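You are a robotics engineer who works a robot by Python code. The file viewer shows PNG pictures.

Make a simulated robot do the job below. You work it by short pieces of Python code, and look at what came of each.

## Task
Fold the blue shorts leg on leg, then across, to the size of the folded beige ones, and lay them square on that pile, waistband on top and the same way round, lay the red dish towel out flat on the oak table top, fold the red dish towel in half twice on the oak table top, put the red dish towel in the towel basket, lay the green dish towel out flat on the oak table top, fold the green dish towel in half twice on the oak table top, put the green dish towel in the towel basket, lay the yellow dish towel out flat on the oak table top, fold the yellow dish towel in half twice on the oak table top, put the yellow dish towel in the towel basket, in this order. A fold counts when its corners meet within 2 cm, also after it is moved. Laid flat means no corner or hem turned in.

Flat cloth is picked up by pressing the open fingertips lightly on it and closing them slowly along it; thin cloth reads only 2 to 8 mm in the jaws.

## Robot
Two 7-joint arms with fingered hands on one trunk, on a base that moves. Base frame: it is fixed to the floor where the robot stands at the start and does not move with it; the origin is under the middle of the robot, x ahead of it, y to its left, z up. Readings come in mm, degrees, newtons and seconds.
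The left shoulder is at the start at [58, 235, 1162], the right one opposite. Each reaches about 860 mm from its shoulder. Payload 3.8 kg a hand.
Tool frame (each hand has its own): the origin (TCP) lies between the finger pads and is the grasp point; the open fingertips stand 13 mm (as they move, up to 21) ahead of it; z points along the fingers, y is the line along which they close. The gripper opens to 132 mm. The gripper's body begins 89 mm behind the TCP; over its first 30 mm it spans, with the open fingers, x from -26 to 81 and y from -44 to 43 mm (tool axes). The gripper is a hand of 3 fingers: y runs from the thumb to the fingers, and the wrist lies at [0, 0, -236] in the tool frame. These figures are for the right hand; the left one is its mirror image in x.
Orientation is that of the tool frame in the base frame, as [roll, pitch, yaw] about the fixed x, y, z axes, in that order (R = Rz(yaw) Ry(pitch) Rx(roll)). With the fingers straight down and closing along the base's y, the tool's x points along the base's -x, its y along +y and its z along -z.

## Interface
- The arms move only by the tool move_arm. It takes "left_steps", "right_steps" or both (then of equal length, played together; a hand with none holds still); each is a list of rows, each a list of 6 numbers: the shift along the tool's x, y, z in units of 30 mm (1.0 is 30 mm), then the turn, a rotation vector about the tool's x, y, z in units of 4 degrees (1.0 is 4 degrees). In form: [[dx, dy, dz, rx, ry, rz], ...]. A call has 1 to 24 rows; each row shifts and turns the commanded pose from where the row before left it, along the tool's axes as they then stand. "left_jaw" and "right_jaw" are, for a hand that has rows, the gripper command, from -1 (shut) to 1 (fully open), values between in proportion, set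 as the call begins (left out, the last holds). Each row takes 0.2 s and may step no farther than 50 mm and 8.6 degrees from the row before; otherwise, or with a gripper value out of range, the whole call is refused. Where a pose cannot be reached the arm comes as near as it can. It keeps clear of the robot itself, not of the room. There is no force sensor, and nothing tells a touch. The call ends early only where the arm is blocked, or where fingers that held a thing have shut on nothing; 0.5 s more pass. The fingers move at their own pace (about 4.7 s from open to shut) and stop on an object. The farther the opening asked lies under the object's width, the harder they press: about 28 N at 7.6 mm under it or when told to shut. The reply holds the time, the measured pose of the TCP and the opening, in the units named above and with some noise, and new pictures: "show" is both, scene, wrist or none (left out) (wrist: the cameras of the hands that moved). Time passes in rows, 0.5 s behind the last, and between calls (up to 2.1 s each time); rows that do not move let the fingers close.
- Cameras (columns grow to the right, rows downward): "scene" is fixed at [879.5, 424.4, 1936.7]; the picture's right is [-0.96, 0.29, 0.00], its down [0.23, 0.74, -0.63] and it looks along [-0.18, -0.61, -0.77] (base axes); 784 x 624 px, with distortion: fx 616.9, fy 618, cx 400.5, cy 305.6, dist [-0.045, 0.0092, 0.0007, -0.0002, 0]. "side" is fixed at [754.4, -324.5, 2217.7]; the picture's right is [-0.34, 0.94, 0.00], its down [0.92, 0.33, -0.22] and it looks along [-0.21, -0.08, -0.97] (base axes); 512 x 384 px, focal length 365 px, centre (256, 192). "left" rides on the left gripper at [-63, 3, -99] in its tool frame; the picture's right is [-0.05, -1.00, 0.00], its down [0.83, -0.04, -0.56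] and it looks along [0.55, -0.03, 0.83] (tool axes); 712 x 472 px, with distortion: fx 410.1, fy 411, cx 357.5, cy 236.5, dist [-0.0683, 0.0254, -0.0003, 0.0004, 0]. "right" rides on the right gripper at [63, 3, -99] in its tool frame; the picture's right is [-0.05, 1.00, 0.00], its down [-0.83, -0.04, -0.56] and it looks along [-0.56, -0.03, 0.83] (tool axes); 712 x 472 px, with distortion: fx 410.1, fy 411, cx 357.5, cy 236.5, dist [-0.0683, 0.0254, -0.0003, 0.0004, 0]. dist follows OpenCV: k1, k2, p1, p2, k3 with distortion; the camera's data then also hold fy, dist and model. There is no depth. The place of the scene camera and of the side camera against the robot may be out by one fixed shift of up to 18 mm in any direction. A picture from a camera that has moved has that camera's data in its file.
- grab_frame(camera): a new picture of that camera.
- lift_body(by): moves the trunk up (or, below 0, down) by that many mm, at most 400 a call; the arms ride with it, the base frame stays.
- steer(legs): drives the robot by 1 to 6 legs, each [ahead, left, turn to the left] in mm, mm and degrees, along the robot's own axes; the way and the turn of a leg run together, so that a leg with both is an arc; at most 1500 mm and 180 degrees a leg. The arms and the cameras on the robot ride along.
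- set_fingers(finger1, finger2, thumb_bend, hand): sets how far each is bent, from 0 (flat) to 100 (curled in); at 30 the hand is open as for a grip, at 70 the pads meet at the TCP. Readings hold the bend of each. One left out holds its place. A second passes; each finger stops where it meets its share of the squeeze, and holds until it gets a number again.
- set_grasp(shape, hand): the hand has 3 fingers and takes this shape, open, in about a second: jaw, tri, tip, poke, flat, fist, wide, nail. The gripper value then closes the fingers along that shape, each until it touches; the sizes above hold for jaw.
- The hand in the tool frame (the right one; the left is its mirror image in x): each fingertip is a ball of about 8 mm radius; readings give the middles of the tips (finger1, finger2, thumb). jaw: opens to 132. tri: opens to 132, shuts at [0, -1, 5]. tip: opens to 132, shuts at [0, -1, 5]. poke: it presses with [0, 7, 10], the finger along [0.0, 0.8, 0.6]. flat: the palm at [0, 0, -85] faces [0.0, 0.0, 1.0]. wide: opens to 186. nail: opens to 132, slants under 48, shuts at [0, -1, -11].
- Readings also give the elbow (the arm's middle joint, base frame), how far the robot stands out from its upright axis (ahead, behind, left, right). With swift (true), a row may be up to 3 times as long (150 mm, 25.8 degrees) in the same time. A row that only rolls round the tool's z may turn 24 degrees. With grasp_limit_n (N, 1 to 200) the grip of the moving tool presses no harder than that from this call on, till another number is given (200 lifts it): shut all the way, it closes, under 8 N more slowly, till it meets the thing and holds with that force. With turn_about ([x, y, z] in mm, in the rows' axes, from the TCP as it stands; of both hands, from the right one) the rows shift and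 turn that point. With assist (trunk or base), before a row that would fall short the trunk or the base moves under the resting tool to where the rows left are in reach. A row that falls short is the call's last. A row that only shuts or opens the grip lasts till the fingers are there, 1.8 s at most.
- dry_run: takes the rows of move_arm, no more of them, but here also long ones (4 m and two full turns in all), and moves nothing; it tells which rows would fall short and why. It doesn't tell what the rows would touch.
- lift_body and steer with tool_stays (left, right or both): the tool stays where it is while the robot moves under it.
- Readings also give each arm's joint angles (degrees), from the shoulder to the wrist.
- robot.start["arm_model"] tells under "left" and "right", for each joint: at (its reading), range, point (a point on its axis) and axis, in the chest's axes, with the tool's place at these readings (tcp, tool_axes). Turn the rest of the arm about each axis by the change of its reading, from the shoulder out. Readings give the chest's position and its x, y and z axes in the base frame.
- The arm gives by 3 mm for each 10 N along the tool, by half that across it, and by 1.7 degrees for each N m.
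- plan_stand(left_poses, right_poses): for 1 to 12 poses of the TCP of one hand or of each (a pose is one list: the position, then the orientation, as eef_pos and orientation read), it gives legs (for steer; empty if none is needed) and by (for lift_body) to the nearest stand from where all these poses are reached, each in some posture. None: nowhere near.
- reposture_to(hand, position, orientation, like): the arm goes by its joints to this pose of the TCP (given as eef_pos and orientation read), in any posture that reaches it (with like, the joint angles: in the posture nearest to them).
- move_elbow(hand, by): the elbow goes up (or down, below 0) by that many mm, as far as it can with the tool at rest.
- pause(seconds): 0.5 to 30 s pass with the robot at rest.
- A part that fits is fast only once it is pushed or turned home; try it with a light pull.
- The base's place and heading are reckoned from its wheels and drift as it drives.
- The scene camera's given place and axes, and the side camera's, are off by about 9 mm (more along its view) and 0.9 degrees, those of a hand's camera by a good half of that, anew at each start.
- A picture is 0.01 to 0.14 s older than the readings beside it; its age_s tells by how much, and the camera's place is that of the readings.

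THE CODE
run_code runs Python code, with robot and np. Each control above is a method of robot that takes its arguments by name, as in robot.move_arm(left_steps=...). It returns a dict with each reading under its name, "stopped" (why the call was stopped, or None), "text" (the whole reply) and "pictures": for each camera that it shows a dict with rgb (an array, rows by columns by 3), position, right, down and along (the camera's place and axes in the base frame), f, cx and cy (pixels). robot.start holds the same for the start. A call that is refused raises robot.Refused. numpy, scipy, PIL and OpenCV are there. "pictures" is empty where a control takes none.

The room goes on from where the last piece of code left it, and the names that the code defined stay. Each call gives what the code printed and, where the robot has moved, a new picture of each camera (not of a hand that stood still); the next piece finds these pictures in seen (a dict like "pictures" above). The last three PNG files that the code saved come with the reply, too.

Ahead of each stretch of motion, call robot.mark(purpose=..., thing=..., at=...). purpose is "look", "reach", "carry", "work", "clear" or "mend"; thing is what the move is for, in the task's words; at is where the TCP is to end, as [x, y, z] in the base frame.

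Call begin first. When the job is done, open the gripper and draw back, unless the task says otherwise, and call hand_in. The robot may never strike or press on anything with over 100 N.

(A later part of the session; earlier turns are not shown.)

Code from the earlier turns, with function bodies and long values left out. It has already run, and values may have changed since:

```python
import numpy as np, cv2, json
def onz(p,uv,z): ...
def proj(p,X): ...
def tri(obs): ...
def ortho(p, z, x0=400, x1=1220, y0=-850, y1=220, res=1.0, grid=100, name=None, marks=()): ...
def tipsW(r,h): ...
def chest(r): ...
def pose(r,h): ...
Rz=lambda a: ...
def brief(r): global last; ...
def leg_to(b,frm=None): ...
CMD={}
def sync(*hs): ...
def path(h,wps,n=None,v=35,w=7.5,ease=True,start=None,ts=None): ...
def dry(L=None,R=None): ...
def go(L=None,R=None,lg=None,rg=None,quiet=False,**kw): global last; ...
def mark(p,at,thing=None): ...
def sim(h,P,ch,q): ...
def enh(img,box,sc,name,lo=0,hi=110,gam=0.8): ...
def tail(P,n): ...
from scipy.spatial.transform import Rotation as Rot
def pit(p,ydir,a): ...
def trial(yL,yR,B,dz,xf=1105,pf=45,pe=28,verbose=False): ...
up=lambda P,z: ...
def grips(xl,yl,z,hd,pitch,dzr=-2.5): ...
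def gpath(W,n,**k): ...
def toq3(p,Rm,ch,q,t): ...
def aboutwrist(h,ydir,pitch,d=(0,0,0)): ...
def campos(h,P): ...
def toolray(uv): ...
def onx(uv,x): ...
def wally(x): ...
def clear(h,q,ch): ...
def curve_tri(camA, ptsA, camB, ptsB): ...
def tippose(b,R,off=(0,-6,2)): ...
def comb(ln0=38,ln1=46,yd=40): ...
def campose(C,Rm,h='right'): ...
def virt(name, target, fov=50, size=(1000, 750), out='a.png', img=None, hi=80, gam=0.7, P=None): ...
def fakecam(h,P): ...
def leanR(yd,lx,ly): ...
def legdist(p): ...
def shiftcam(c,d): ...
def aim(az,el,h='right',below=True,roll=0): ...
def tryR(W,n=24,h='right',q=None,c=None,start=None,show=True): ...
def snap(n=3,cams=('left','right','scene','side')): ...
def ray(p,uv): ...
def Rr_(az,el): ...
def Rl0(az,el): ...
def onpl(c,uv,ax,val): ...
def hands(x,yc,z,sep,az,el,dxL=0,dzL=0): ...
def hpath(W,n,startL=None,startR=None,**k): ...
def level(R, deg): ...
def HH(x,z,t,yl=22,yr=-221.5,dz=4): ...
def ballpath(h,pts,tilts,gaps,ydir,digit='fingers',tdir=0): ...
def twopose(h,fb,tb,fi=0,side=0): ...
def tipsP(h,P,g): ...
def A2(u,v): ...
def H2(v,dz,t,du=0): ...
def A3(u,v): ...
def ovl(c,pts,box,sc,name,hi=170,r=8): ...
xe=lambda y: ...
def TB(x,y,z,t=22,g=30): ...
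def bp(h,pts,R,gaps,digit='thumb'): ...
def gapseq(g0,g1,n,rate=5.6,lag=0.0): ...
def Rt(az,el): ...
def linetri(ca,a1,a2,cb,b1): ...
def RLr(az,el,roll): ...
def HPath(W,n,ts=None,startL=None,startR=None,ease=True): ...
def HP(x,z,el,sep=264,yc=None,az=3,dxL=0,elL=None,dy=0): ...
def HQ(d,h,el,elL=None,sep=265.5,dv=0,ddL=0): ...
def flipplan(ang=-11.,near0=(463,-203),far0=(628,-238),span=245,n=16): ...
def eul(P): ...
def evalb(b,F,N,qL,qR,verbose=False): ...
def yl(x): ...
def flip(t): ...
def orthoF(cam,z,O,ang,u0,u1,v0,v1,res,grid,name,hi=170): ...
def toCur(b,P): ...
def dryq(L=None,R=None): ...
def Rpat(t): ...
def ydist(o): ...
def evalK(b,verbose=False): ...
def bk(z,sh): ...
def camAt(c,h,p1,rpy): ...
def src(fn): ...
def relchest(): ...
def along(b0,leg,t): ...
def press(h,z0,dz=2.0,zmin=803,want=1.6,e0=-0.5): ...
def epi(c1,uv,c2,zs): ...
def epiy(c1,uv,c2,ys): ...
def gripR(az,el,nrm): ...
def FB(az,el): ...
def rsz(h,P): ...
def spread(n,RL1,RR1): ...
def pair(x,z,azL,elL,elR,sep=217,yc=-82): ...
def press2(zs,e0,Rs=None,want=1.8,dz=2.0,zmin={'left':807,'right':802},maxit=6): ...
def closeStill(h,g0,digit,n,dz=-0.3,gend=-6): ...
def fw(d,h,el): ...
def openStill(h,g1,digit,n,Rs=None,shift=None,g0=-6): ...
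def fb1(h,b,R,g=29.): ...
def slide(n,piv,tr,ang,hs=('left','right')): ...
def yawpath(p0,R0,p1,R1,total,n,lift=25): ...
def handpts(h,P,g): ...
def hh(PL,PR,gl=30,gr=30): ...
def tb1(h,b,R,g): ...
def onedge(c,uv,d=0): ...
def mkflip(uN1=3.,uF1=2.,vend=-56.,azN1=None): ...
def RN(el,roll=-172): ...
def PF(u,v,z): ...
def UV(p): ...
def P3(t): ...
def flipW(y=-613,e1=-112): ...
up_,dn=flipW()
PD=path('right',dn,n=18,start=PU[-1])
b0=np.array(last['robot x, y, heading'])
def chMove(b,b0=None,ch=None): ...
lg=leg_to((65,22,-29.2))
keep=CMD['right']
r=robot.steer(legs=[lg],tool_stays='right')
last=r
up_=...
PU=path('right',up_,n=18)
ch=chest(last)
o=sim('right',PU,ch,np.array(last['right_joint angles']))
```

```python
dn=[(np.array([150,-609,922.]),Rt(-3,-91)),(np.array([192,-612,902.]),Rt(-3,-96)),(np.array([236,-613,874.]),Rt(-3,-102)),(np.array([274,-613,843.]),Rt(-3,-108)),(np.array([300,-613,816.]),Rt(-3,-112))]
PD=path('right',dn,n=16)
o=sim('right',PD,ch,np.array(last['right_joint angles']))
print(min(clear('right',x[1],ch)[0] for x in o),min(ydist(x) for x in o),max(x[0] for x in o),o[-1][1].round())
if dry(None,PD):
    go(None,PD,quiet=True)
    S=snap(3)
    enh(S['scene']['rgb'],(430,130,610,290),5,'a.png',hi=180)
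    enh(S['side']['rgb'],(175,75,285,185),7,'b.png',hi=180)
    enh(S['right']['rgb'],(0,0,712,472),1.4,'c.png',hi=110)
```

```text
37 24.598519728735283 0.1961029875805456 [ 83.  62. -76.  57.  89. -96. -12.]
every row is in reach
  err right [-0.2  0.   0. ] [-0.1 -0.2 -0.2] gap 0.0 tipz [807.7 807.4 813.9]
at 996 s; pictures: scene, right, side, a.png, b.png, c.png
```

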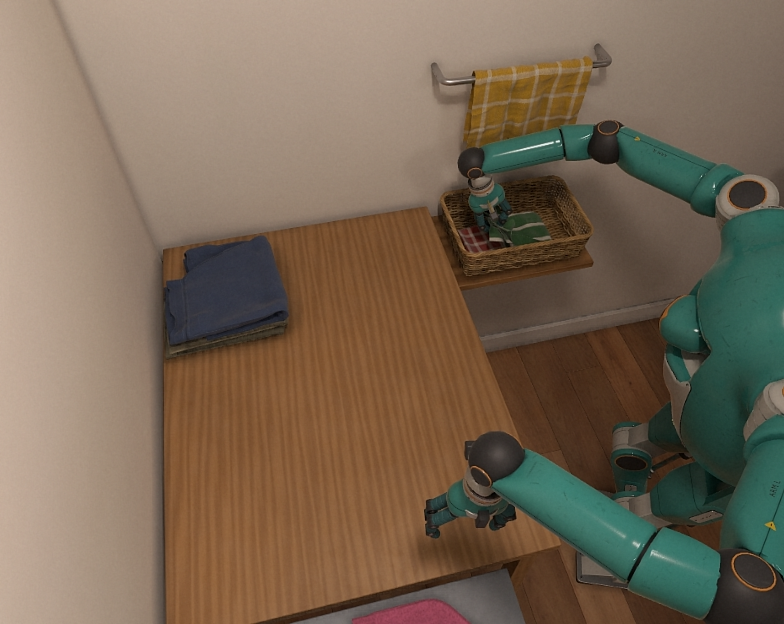

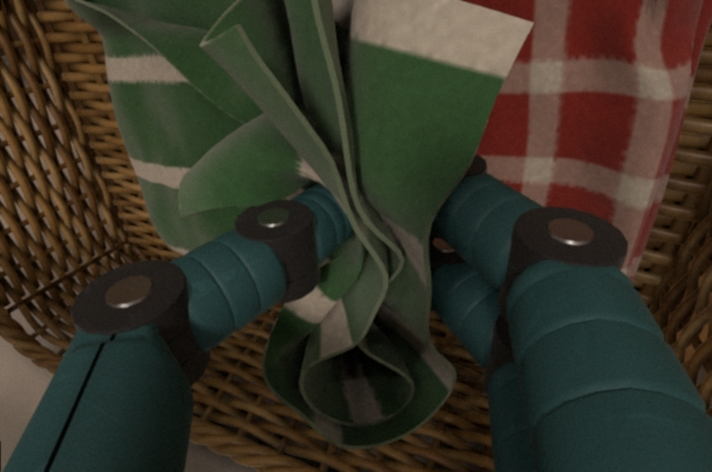

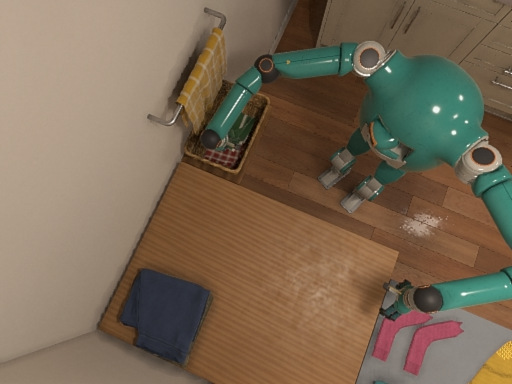

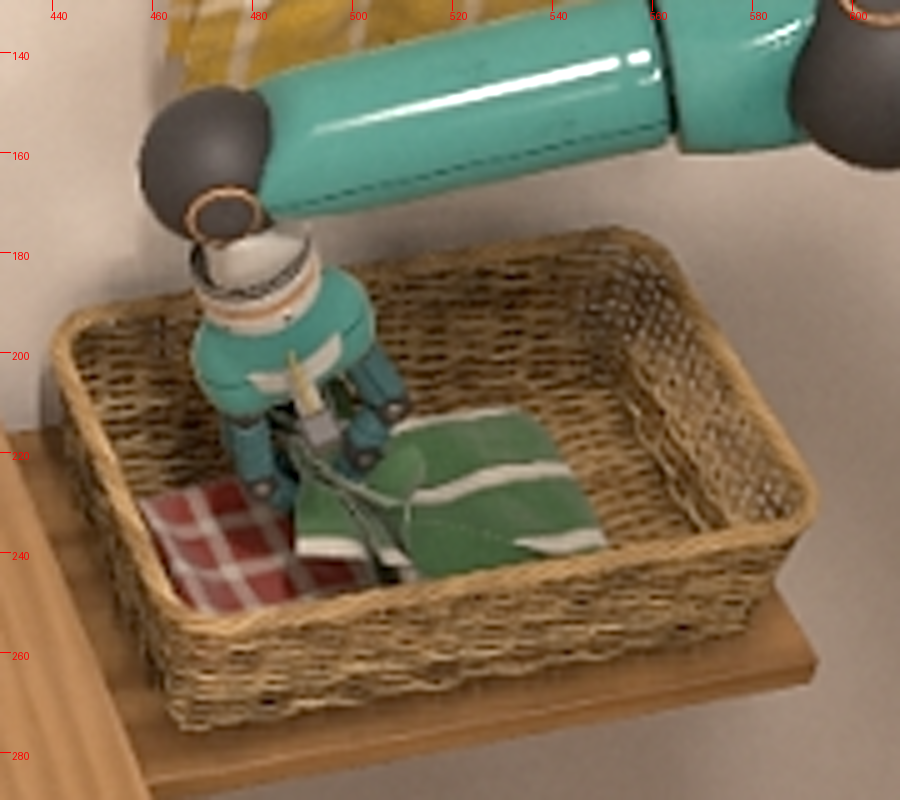

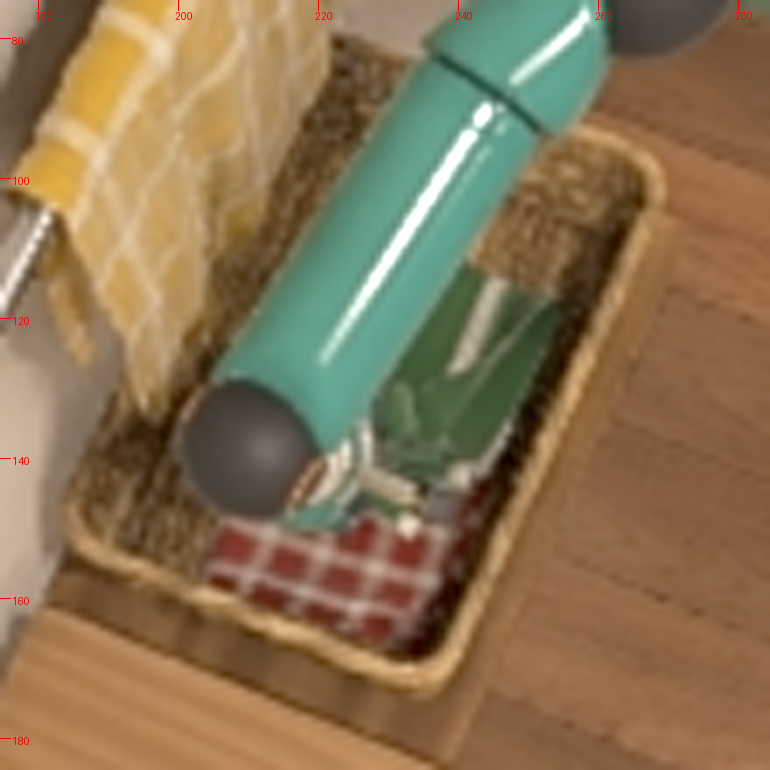

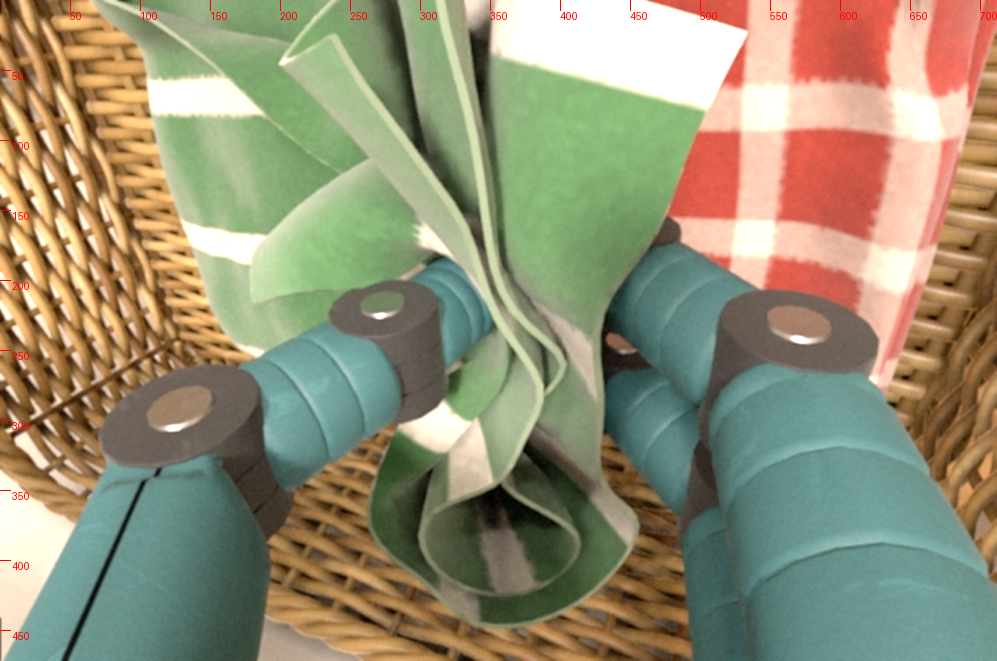

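```python
P1=path('right',[(np.array([311,-613,801.]),Rt(-3,-112)),(np.array([318,-613,789.]),Rt(-3,-110))],n=4)
go(None,P1,quiet=True)
Rs=[Rt(-3,e) for e in np.linspace(-108,-92,6)]
P2=openStill('right',22,'thumb',6,Rs=Rs,shift=np.array([2,0,-3.]),g0=-3)
print([tipsP('right',P,g).round().tolist() for P,g in zip(P2,gapseq(-3,22,6,lag=.3))][-1])
mark('clear',P2[-1][0])
go(None,P2,rg=22,quiet=True)
S=snap(3)
enh(S['scene']['rgb'],(430,130,610,290),5,'a.png',hi=180)
enh(S['right']['rgb'],(0,0,712,472),1.4,'c.png',hi=110)
print(tipsW(last,'right').round())
```

```text
err right [-0.7 -0.1 -0.5] [ 0.   0.2 -0.1] gap 0.0 tipz [780.3 780.  786.2]
[[351.0, -603.0, 782.0], [349.0, -627.0, 782.0], [312.0, -613.0, 784.0]]
  err right [-0.3 -0.5 -0.5] [ 0.1  0.1 -0.2] gap 22.6 tipz [782.1 780.6 783.5]
[[ 351. -603.  782.]
 [ 349. -627.  781.]
 [ 312. -614.  784.]]
at 1000 s; pictures: scene, right, side, a.png, c.png
```

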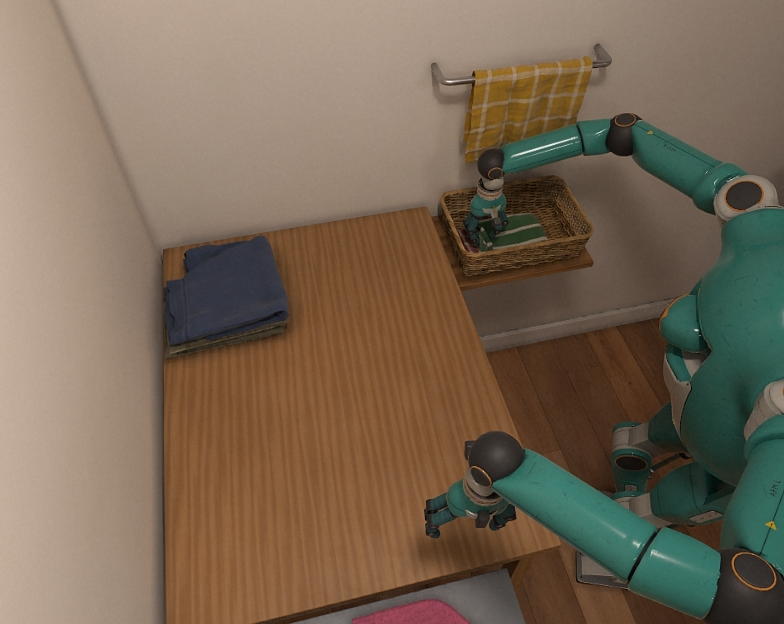

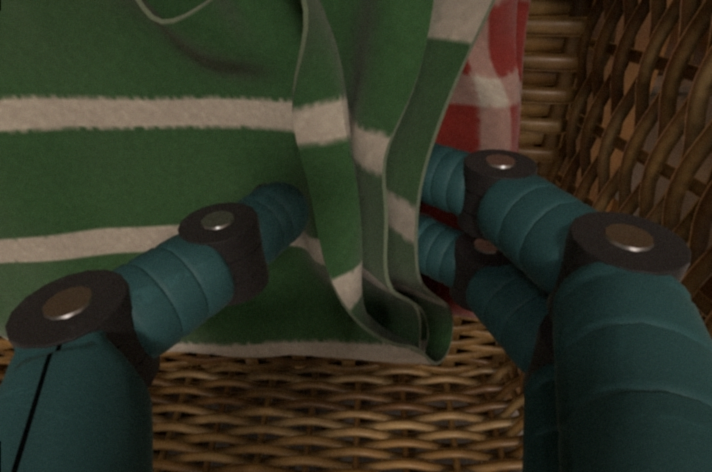

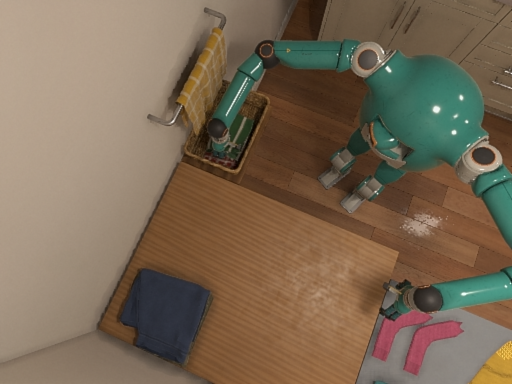

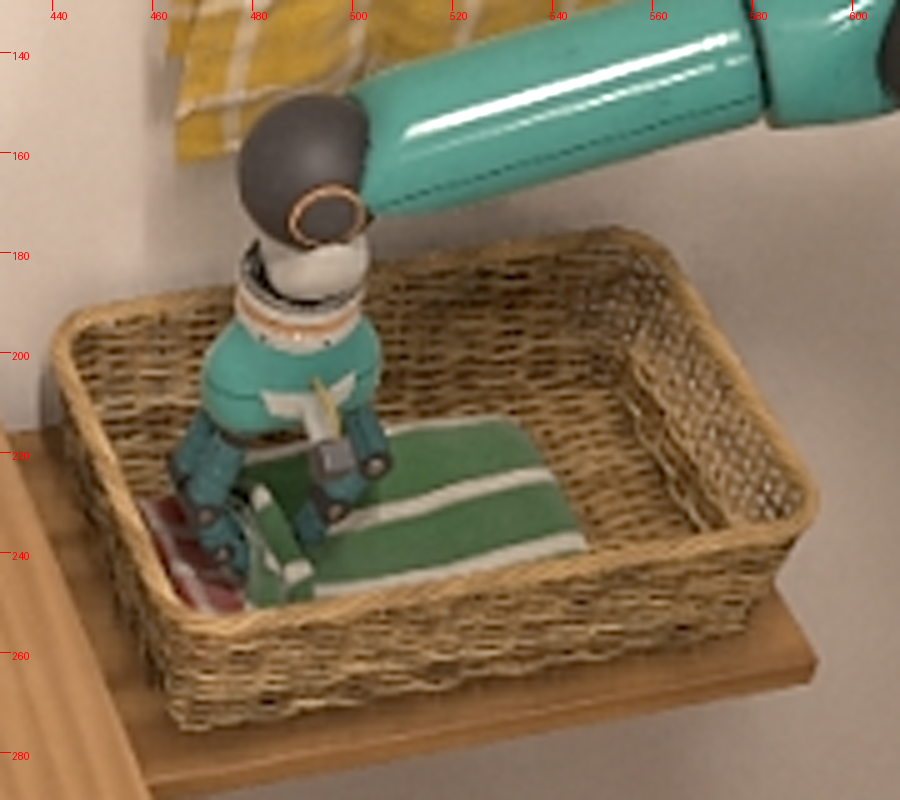

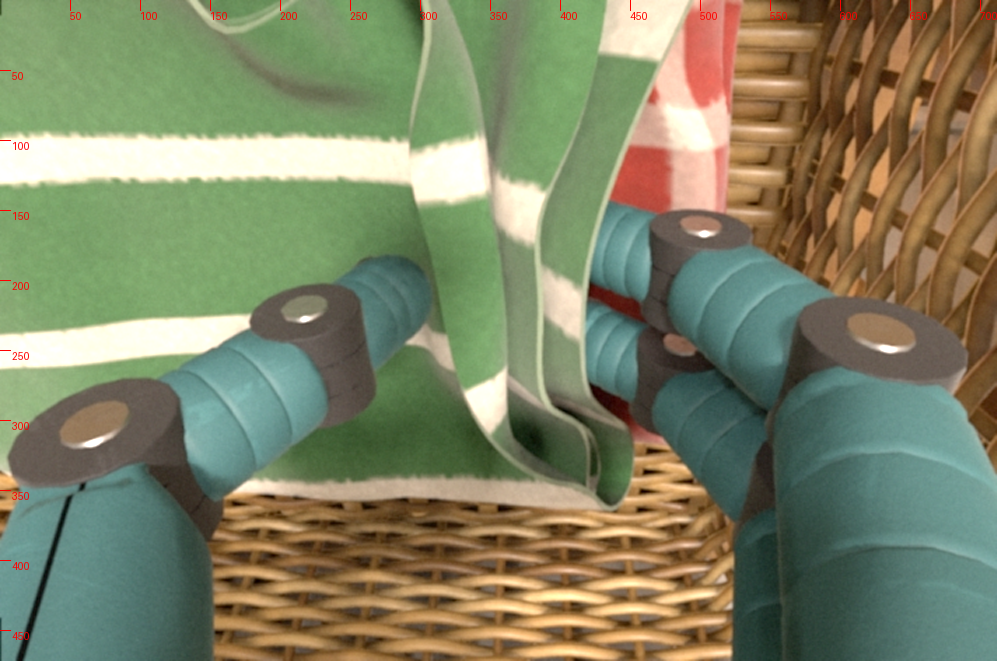

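```python
n=8
b0_=tipsP('right',CMD['right'],22)[2]
ts=np.array([.07,.2,.35,.5,.65,.8,.93,1])
pts=[b0_+(np.array([343,-588,786.])-b0_)*np.array([t,t*t,t]) for t in ts]
Rs=[Rt(-3,-92+26*min(1,t*1.1)) for t in ts]
PR=bp('right',pts,Rs,[22]*n)
print([ (p+R@np.array([0,53,-43])).round().tolist() for p,R in PR])
o=sim('right',PR,ch,np.array(last['right_joint angles']))
print(min(clear('right',x[1],ch)[0] for x in o),min(ydist(x) for x in o),max(x[0] for x in o),o[-1][1].round())
go(None,PR,quiet=True)
S=snap(3)
enh(S['scene']['rgb'],(430,130,610,290),5,'a.png',hi=180)
enh(S['side']['rgb'],(175,75,285,185),7,'b.png',hi=180)
enh(S['right']['rgb'],(0,0,712,472),1.4,'c.png',hi=110)
```

```text
[[386.0, -616.0, 832.0], [387.0, -615.0, 837.0], [387.0, -613.0, 842.0], [388.0, -610.0, 847.0], [388.0, -605.0, 852.0], [387.0, -599.0, 856.0], [387.0, -594.0, 859.0], [390.0, -590.0, 859.0]]
115 28.386436815224442 0.18448902371161327 [ 64.  82. -66.  92.  89. -44.  -1.]
  err right [-0.5 -0.1 -0.3] [0.1 0.2 0. ] gap 22.6 tipz [801.4 801.  785.8]
at 1002 s; pictures: scene, right, side, a.png, b.png, c.png
```

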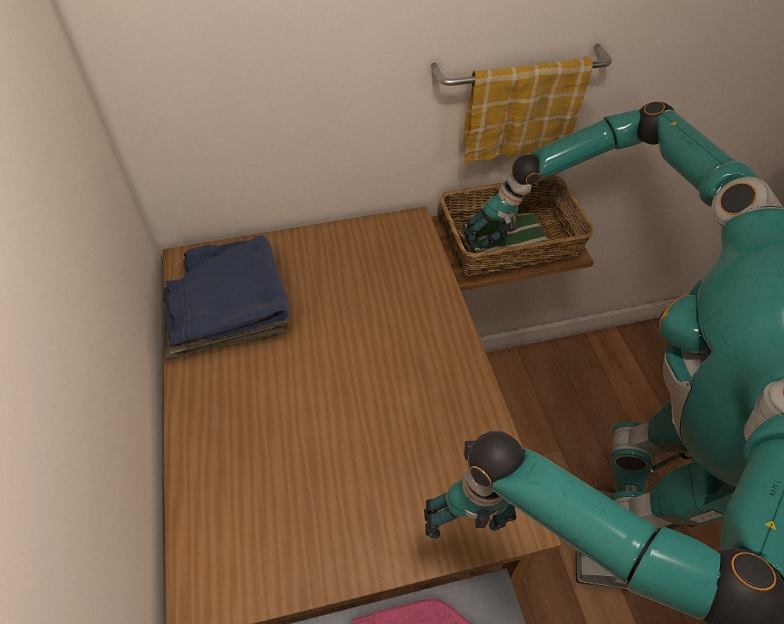

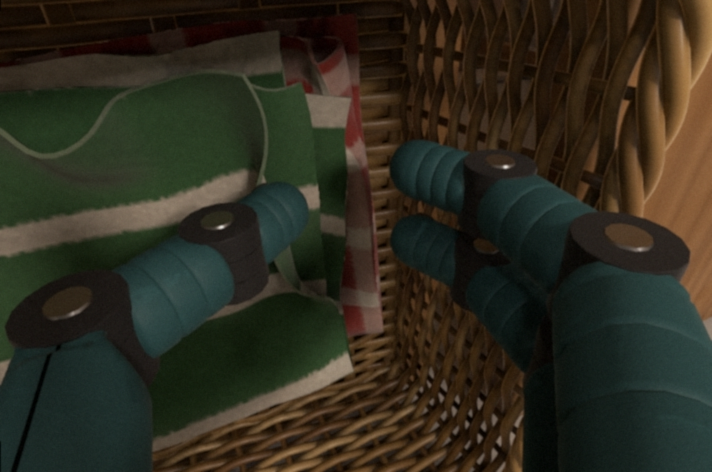

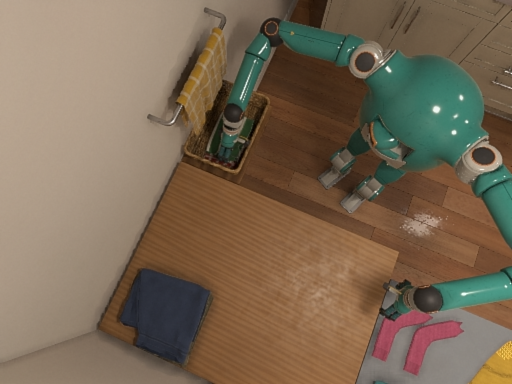

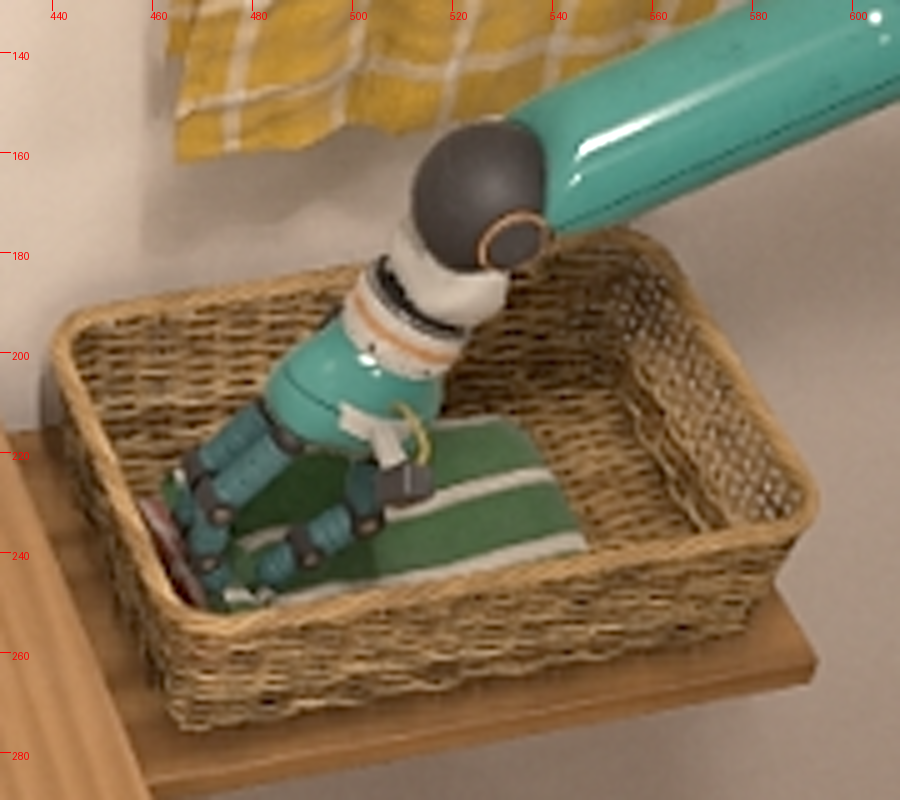

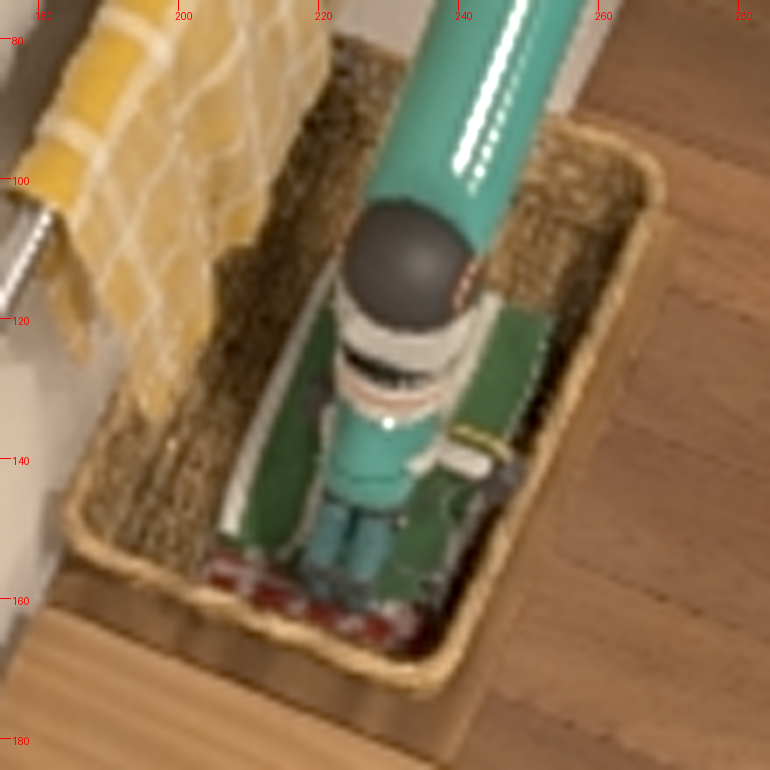

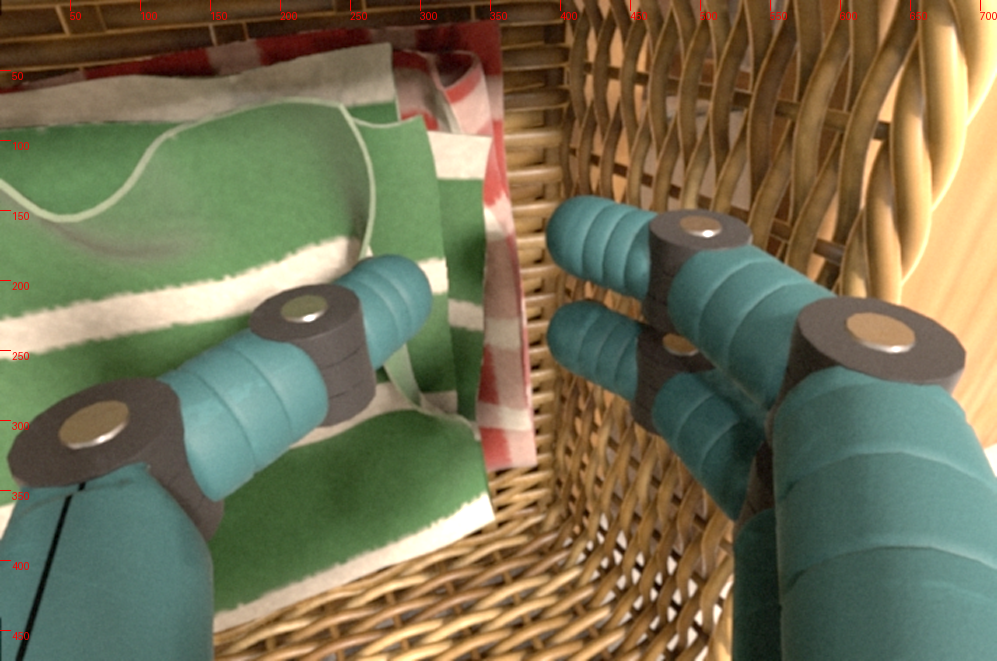

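```python
S=snap(6,('right',))
c=S['right']; print(c['position'].round())
enh(c['rgb'],(180,0,400,160),4.5,'c.png',hi=90,gam=0.7)
for nm,uv,zs in [('A',(244,76),(765,772,780)),('B',(302,83),(760,765,770)),('D',(279,31),(755,760,765)),('C',(349,98),(753,757,762))]:
    print(nm,[np.round(onz(c,uv,z)) for z in zs])
c2=dict(c); c2['rgb']=np.clip(c['rgb']*2.4,0,255)
ortho(c2,762,240,420,-700,-520,res=0.25,grid=10,name='b.png')
```

```text
[ 328. -529.  888.]
A [array([ 344., -554.,  765.]), array([ 343., -552.,  772.]), array([ 342., -551.,  780.])]
B [array([ 361., -560.,  760.]), array([ 360., -559.,  765.]), array([ 359., -558.,  770.])]
D [array([ 358., -545.,  755.]), array([ 357., -544.,  760.]), array([ 356., -544.,  765.])]
C [array([ 379., -570.,  753.]), array([ 377., -569.,  757.]), array([ 376., -567.,  762.])]
at 1002 s; pictures: c.png, b.png
```

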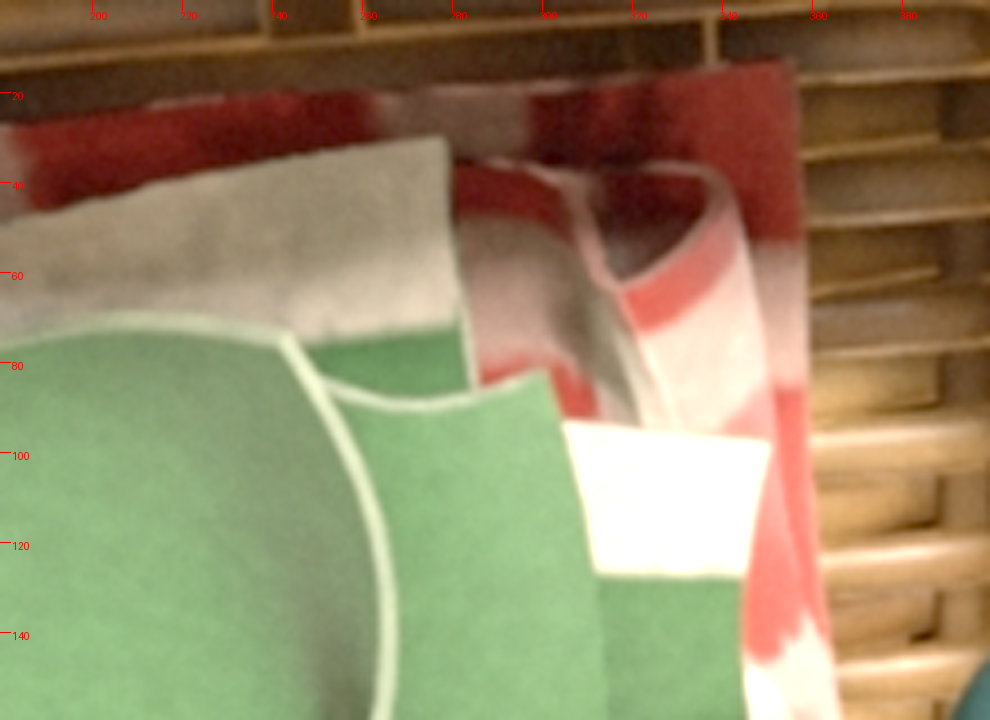

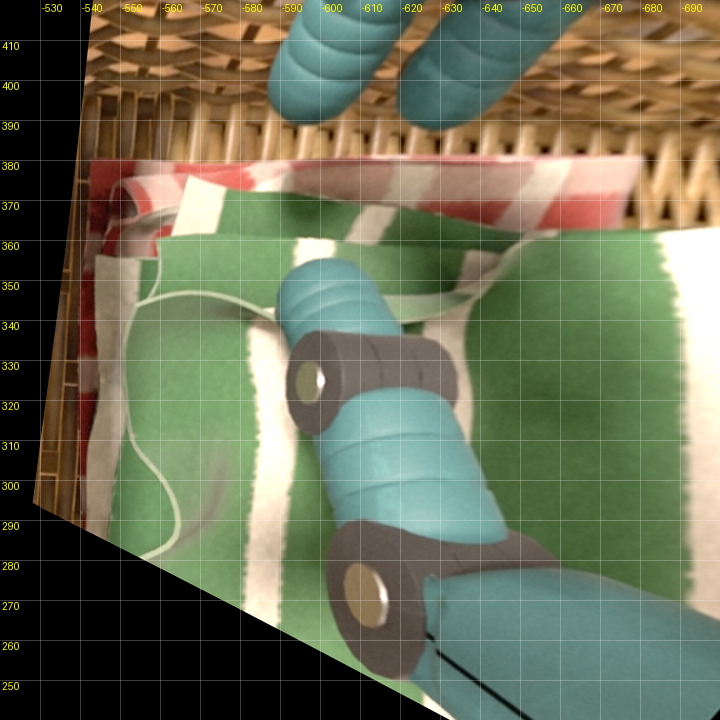

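```python
G1=S['right']
R_=Rt(-3,-66)
PR=path('right',[tb1('right',[345,-587,797],R_,22),tb1('right',[335,-583,803],R_,22),tb1('right',[316,-580,799],R_,22)],n=5)
mark('mend',PR[-1][0])
go(None,PR,quiet=True)
S=snap(6,('right','scene'))
G2=S['right']; print(G2['position'].round())
enh(G2['rgb'],(200,0,460,180),3.8,'c.png',hi=90,gam=0.7)
c2=dict(G2); c2['rgb']=np.clip(G2['rgb']*2.4,0,255)
ortho(c2,762,220,420,-720,-520,res=0.25,grid=10,name='b.png')
```

```text
err right [-0.4  0.4 -0.1] [0.  0.2 0. ] gap 22.6 tipz [814.5 814.2 799. ]
[ 301. -520.  902.]
at 1004 s; pictures: scene, right, side, c.png, b.png
```

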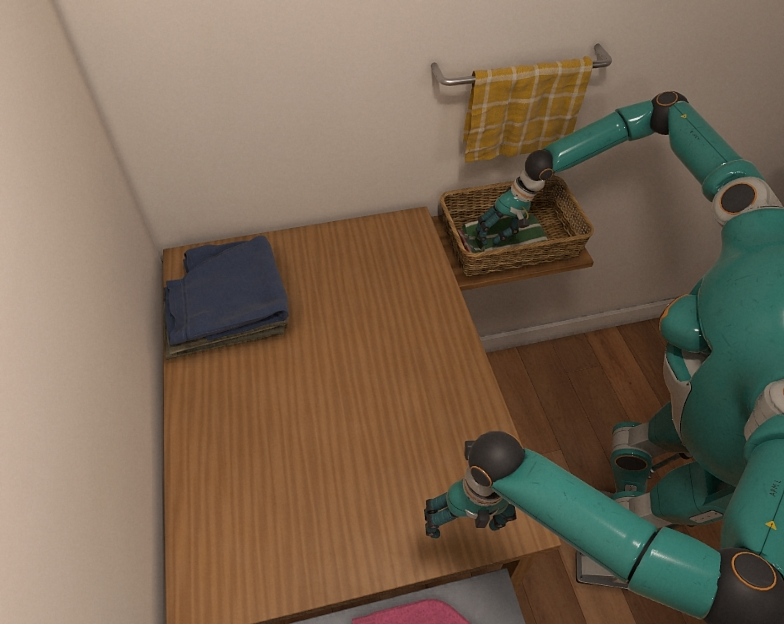

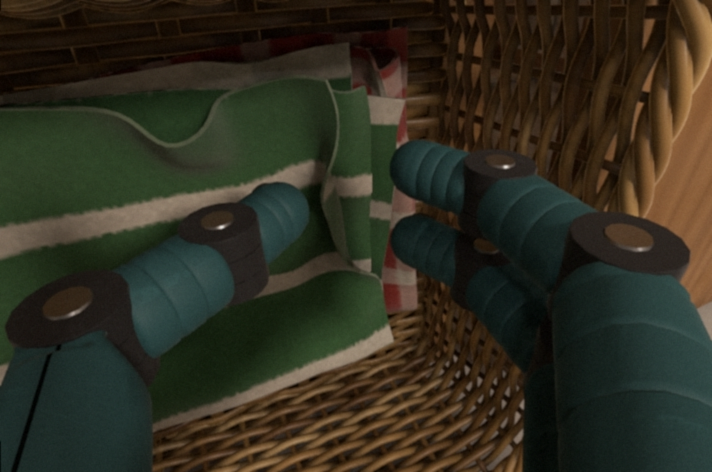

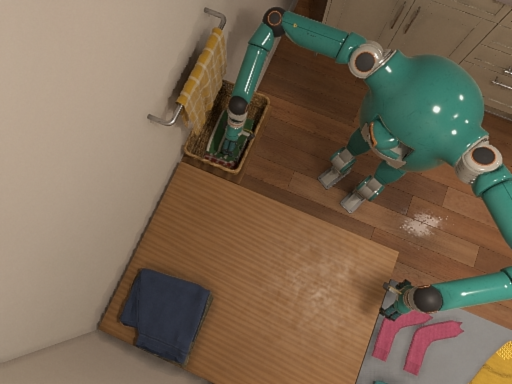

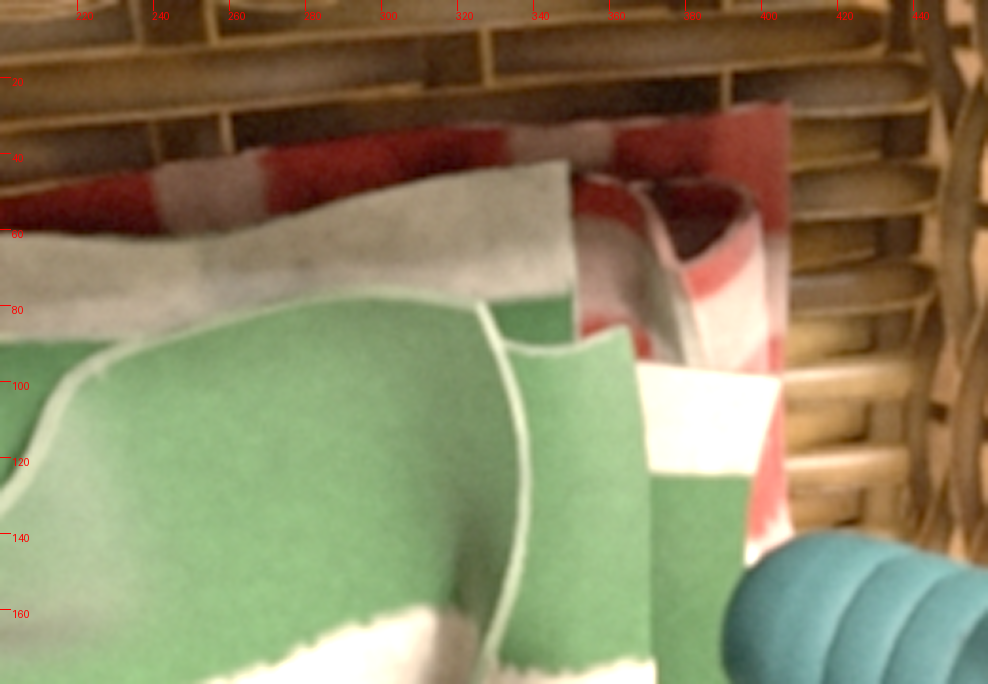

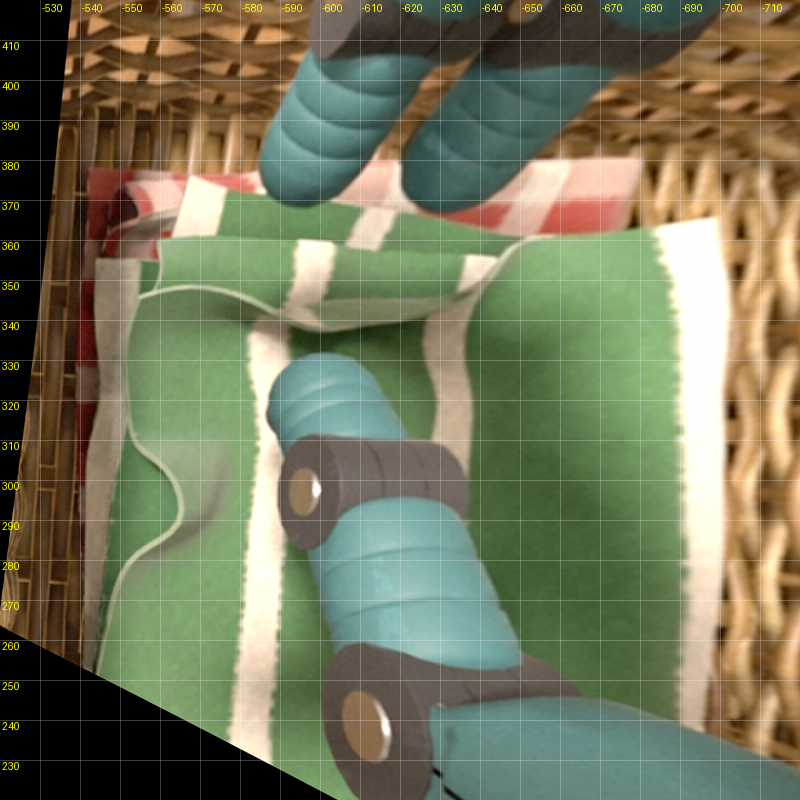

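```python
def px(x,y,x0,y0,sc): return (x0+x/sc-0.5,y0+y/sc-0.5)
m={'A':(px(288,335,180,0,4.5),px(482,303,200,0,3.8)),'B':(px(546,370,180,0,4.5),px(628,325,200,0,3.8)),'C':(px(771,440,180,0,4.5),px(782,378,200,0,3.8)),'D':(px(446,138,180,0,4.5),px(568,162,200,0,3.8)),'redfar':(px(793,62,180,0,4.5),px(788,103,200,0,3.8)),'Cstripe':(px(742,578,180,0,4.5),px(755,475,200,0,3.8)),'Dstripe':(px(463,318,180,0,4.5),px(574,293,200,0,3.8))}
K={}
for k,(a,b) in m.items():
    X,e=tri([(G1,a),(G2,b)]); K[k]=X; print(k,X.round(1),np.round(e,2))
import itertools
for a,b in itertools.combinations('ABCD',2): print(a,b,np.linalg.norm(K[a]-K[b]).round(1))
```

```text
A [ 342.7 -551.8  772.5] [0.2 0.2]
B [ 361.  -559.6  760.2] [0.1 0.1]
C [ 375.7 -566.7  763.6] [0.2 0.2]
D [ 357.3 -544.6  757.7] [0.2 0.2]
redfar [ 387.6 -544.7  744.4] [0.2 0.2]
Cstripe [ 372.6 -576.3  762.9] [0.1 0.1]
Dstripe [ 355.8 -555.5  760. ] [0.3 0.3]
A B 23.4
A C 37.2
A D 22.0
B C 16.7
B D 15.6
C D 29.3
at 1004 s; pictures: none, as the robot has not moved
```

```python
def Rxw(a): return Rot.from_euler('x',a,degrees=True).as_matrix()
def wallc(P,g):
    p,R=P; s=g/2+8.3; out={}
    pts={'tb':([0,-s,4.5],8),'tD':([0,-(s+18),-13],10.5),'tP':([0,-(43+g*.45),-43],12)}
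    for k,sx in(('o',12),('i',-12)):
        pts['fb'+k]=([sx,s,4.8],8); pts['fD'+k]=([sx,s+18,-13],10.5); pts['fP'+k]=([sx,43+g*.45,-43],12)
    pts['cam']=([66,3,-99],20)
    for k,(v,r_) in pts.items():
        w=p+R@np.array(v,float); t=np.clip((w[2]-744)/101,0,1)
        wy=-536+16*t-0.035*(w[0]-330); wx=398+10*t
        dy=wy-w[1]-r_; dx=wx-w[0]-r_
        if w[2]>845: 
            dy=np.hypot(max(wy-w[1],0) if w[1]<wy+12 else w[1]-wy-12,w[2]-845)-r_; dx=np.hypot(max(wx-w[0],0),w[2]-845)-r_
        out[k]=(int(round(dx)),int(round(dy)),int(round(w[2]-r_)))
    return out
for az,el,ln in [(-8,-58,18),(-3,-58,20),(-12,-58,20)]:
    RD=Rxw(ln)@Rt(az,el)
    print(az,el,ln)
    for b in ([347,-548,762],[358,-561,762]):
        P=tb1('right',b,RD,22); print('  ',wallc(P,22),(P[0]+RD@np.array([63,3,-99])).round())
    o=sim('right',[P],ch,np.array(last['right_joint angles'])); print('  ',o[0][0],o[0][1].round(),clear('right',o[0][1],ch),ydist(o[0]))
```

```text
-8 -58 18
   {'tb': (45, 6, 754), 'tD': (67, 4, 758), 'tP': (96, 8, 774), 'fbo': (13, 8, 776), 'fDo': (7, 17, 796), 'fPo': (11, 31, 827), 'fbi': (15, 29, 768), 'fDi': (9, 39, 789), 'fPi': (14, 52, 820), 'cam': (74, 14, 859)} [ 320. -515.  878.]
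   {'tb': (34, 19, 754), 'tD': (56, 17, 758), 'tP': (85, 20, 774), 'fbo': (2, 20, 776), 'fDo': (-4, 30, 796), 'fPo': (0, 44, 827), 'fbi': (4, 42, 768), 'fDi': (-2, 51, 789), 'fPi': (3, 65, 820), 'cam': (63, 14, 859)} [ 331. -528.  878.]
   0.06505800686963234 [ 57.  78. -62.  83. 114. -39. -15.] (134, 171, 111) 29.569734260305566
-3 -58 20
   {'tb': (45, 6, 754), 'tD': (67, 6, 757), 'tP': (97, 13, 772), 'fbo': (14, 6, 777), 'fDo': (8, 16, 797), 'fPo': (12, 31, 827), 'fbi': (14, 27, 768), 'fDi': (8, 37, 789), 'fPi': (12, 52, 819), 'cam': (79, 14, 859)} [ 314. -521.  878.]
   {'tb': (34, 19, 754), 'tD': (56, 19, 757), 'tP': (86, 25, 772), 'fbo': (3, 19, 777), 'fDo': (-3, 28, 797), 'fPo': (1, 43, 827), 'fbi': (3, 40, 768), 'fDi': (-3, 49, 789), 'fPi': (1, 65, 819), 'cam': (69, 16, 859)} [ 325. -534.  878.]
   0.0722985786308864 [ 56.  77. -60.  78. 121. -43. -27.] (138, 173, 95) 13.846658873177788
-12 -58 20
   {'tb': (45, 6, 754), 'tD': (67, 3, 758), 'tP': (96, 5, 775), 'fbo': (12, 11, 775), 'fDo': (6, 21, 795), 'fPo': (11, 36, 825), 'fbi': (16, 32, 767), 'fDi': (10, 42, 787), 'fPi': (15, 57, 817), 'cam': (70, 15, 860)} [ 325. -517.  879.]
   {'tb': (34, 19, 754), 'tD': (56, 15, 758), 'tP': (85, 18, 775), 'fbo': (1, 23, 775), 'fDo': (-5, 34, 795), 'fPo': (0, 48, 825), 'fbi': (5, 44, 767), 'fDi': (-1, 55, 787), 'fPi': (4, 69, 817), 'cam': (60, 16, 860)} [ 336. -530.  879.]
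   0.05652163665280488 [ 57.  78. -62.  83. 113. -39. -10.] (134, 171, 111) 29.461047984284775
at 1004 s; pictures: none, as the robot has not moved
```

```python
RD=Rxw(18)@Rt(-8,-60)
Pm=tb1('right',[336,-560,798],Rxw(12)@Rt(-6,-62),20)
Pa=tb1('right',[349,-548,786],RD,18); Pb=tb1('right',[349,-547.5,773],RD,18)
PR=path('right',[Pm,Pa,Pb],n=8)
for P in PR[3:]: w=wallc(P,18); print(min(v[0] for v in w.values()),min(v[1] for v in w.values()))
o=sim('right',PR,ch,np.array(last['right_joint angles'])); print(min(ydist(x) for x in o),rsz('right',PR))
mark('mend',Pb[0])
go(None,PR,rg=18,quiet=True)
S=snap(5,('right',)); G3=S['right']
enh(G3['rgb'],(130,80,480,330),2.8,'c.png',hi=90,gam=0.7)
print(tipsW(last,'right').round(1))
for k in 'ABCD': print(k,np.round(proj(G3,K[k][None])))
```

```text
23 23
18 19
11 12
8 7
7 6
41.31162998353341 ([3, 6, 6, 7, 8, 11, 11, 8], [1.6, 3.1, 3.1, 3.1, 3.1, 3.1, 1.9, 0.0])
  err right [-0.6  0.1 -0.3] [-0.   0.1 -0.1] gap 17.9 tipz [791.1 783.8 772.2]
[[ 379.2 -545.4  791.1]
 [ 376.  -568.7  783.8]
 [ 348.  -546.8  772.2]]
A [[276. 236.]]
B [[326. 227.]]
C [[374. 230.]]
D [[298. 188.]]
at 1006 s; pictures: scene, right, side, c.png
```

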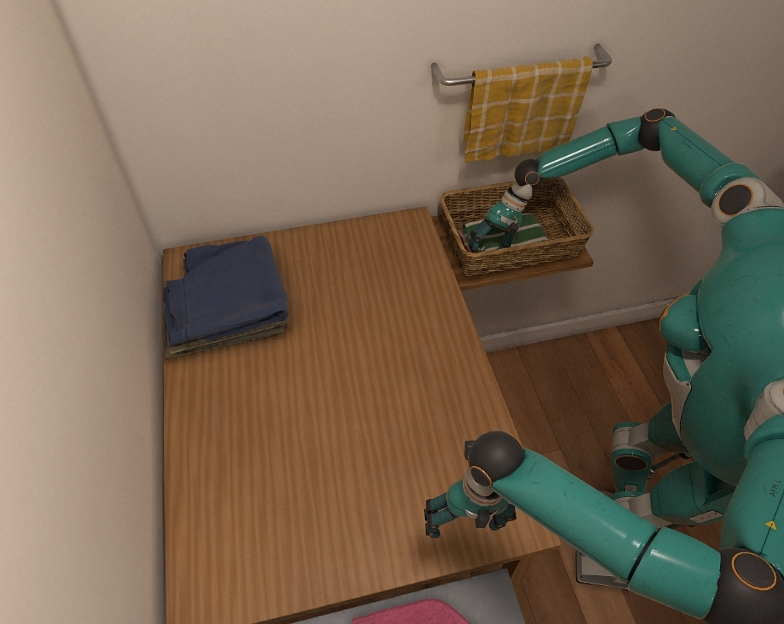

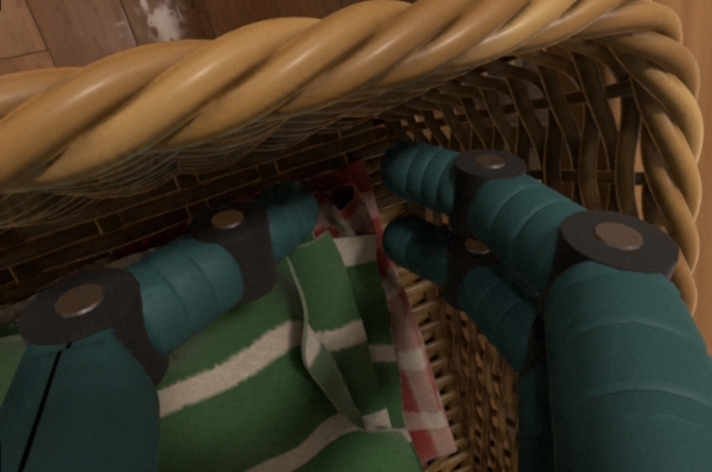

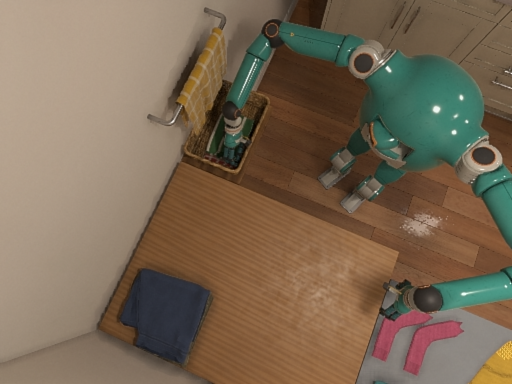

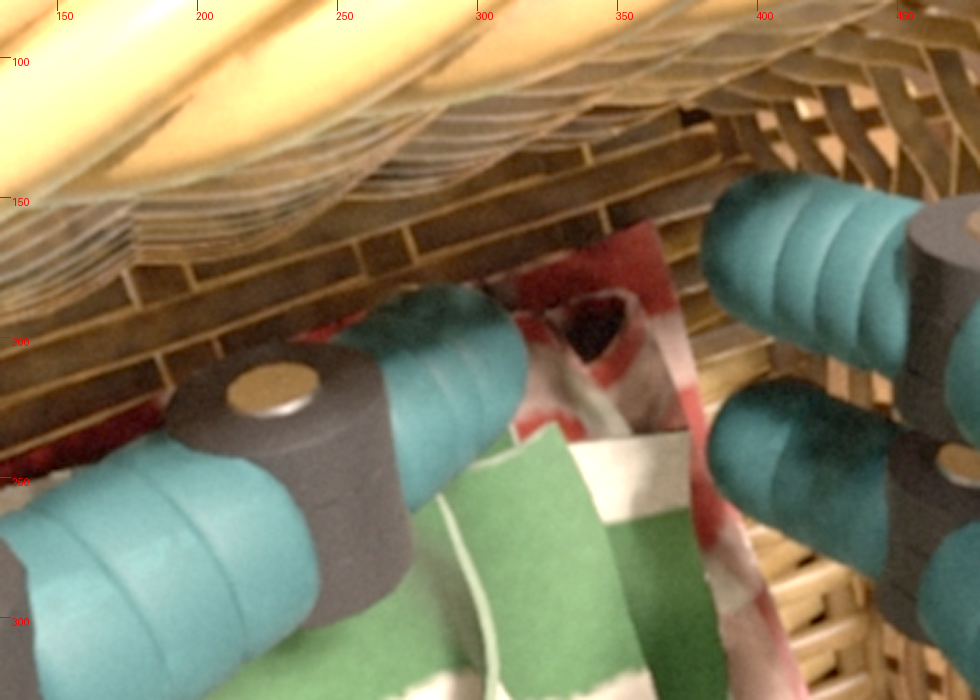

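```python
pts=[[349,-548,767],[349,-548,763],[350,-549.5,762.5],[352,-552.5,762.5],[353.5,-555,762.5]]
PR=[tb1('right',b,RD,18) for b in pts]
mark('mend',PR[-1][0])
go(None,PR,quiet=True)
S=snap(5,('right',)); G4=S['right']
def ob(c,name,z=760,box=(310,410,-620,-520),g=2.6):
    c2=dict(c); c2['rgb']=np.clip(c['rgb']*g,0,255); ortho(c2,z,*box,res=0.14,grid=10,name=name)
ob(G3,'a.png'); ob(G4,'b.png')
print(tipsW(last,'right').round(1))
```

```text
err right [-0.1  1.  -0.2] [-0.   0.1  0. ] gap 17.9 tipz [780.7 773.4 761.8]
[[ 384.2 -552.   780.7]
 [ 381.  -575.3  773.4]
 [ 353.  -553.4  761.8]]
at 1007 s; pictures: scene, right, side, a.png, b.png
```

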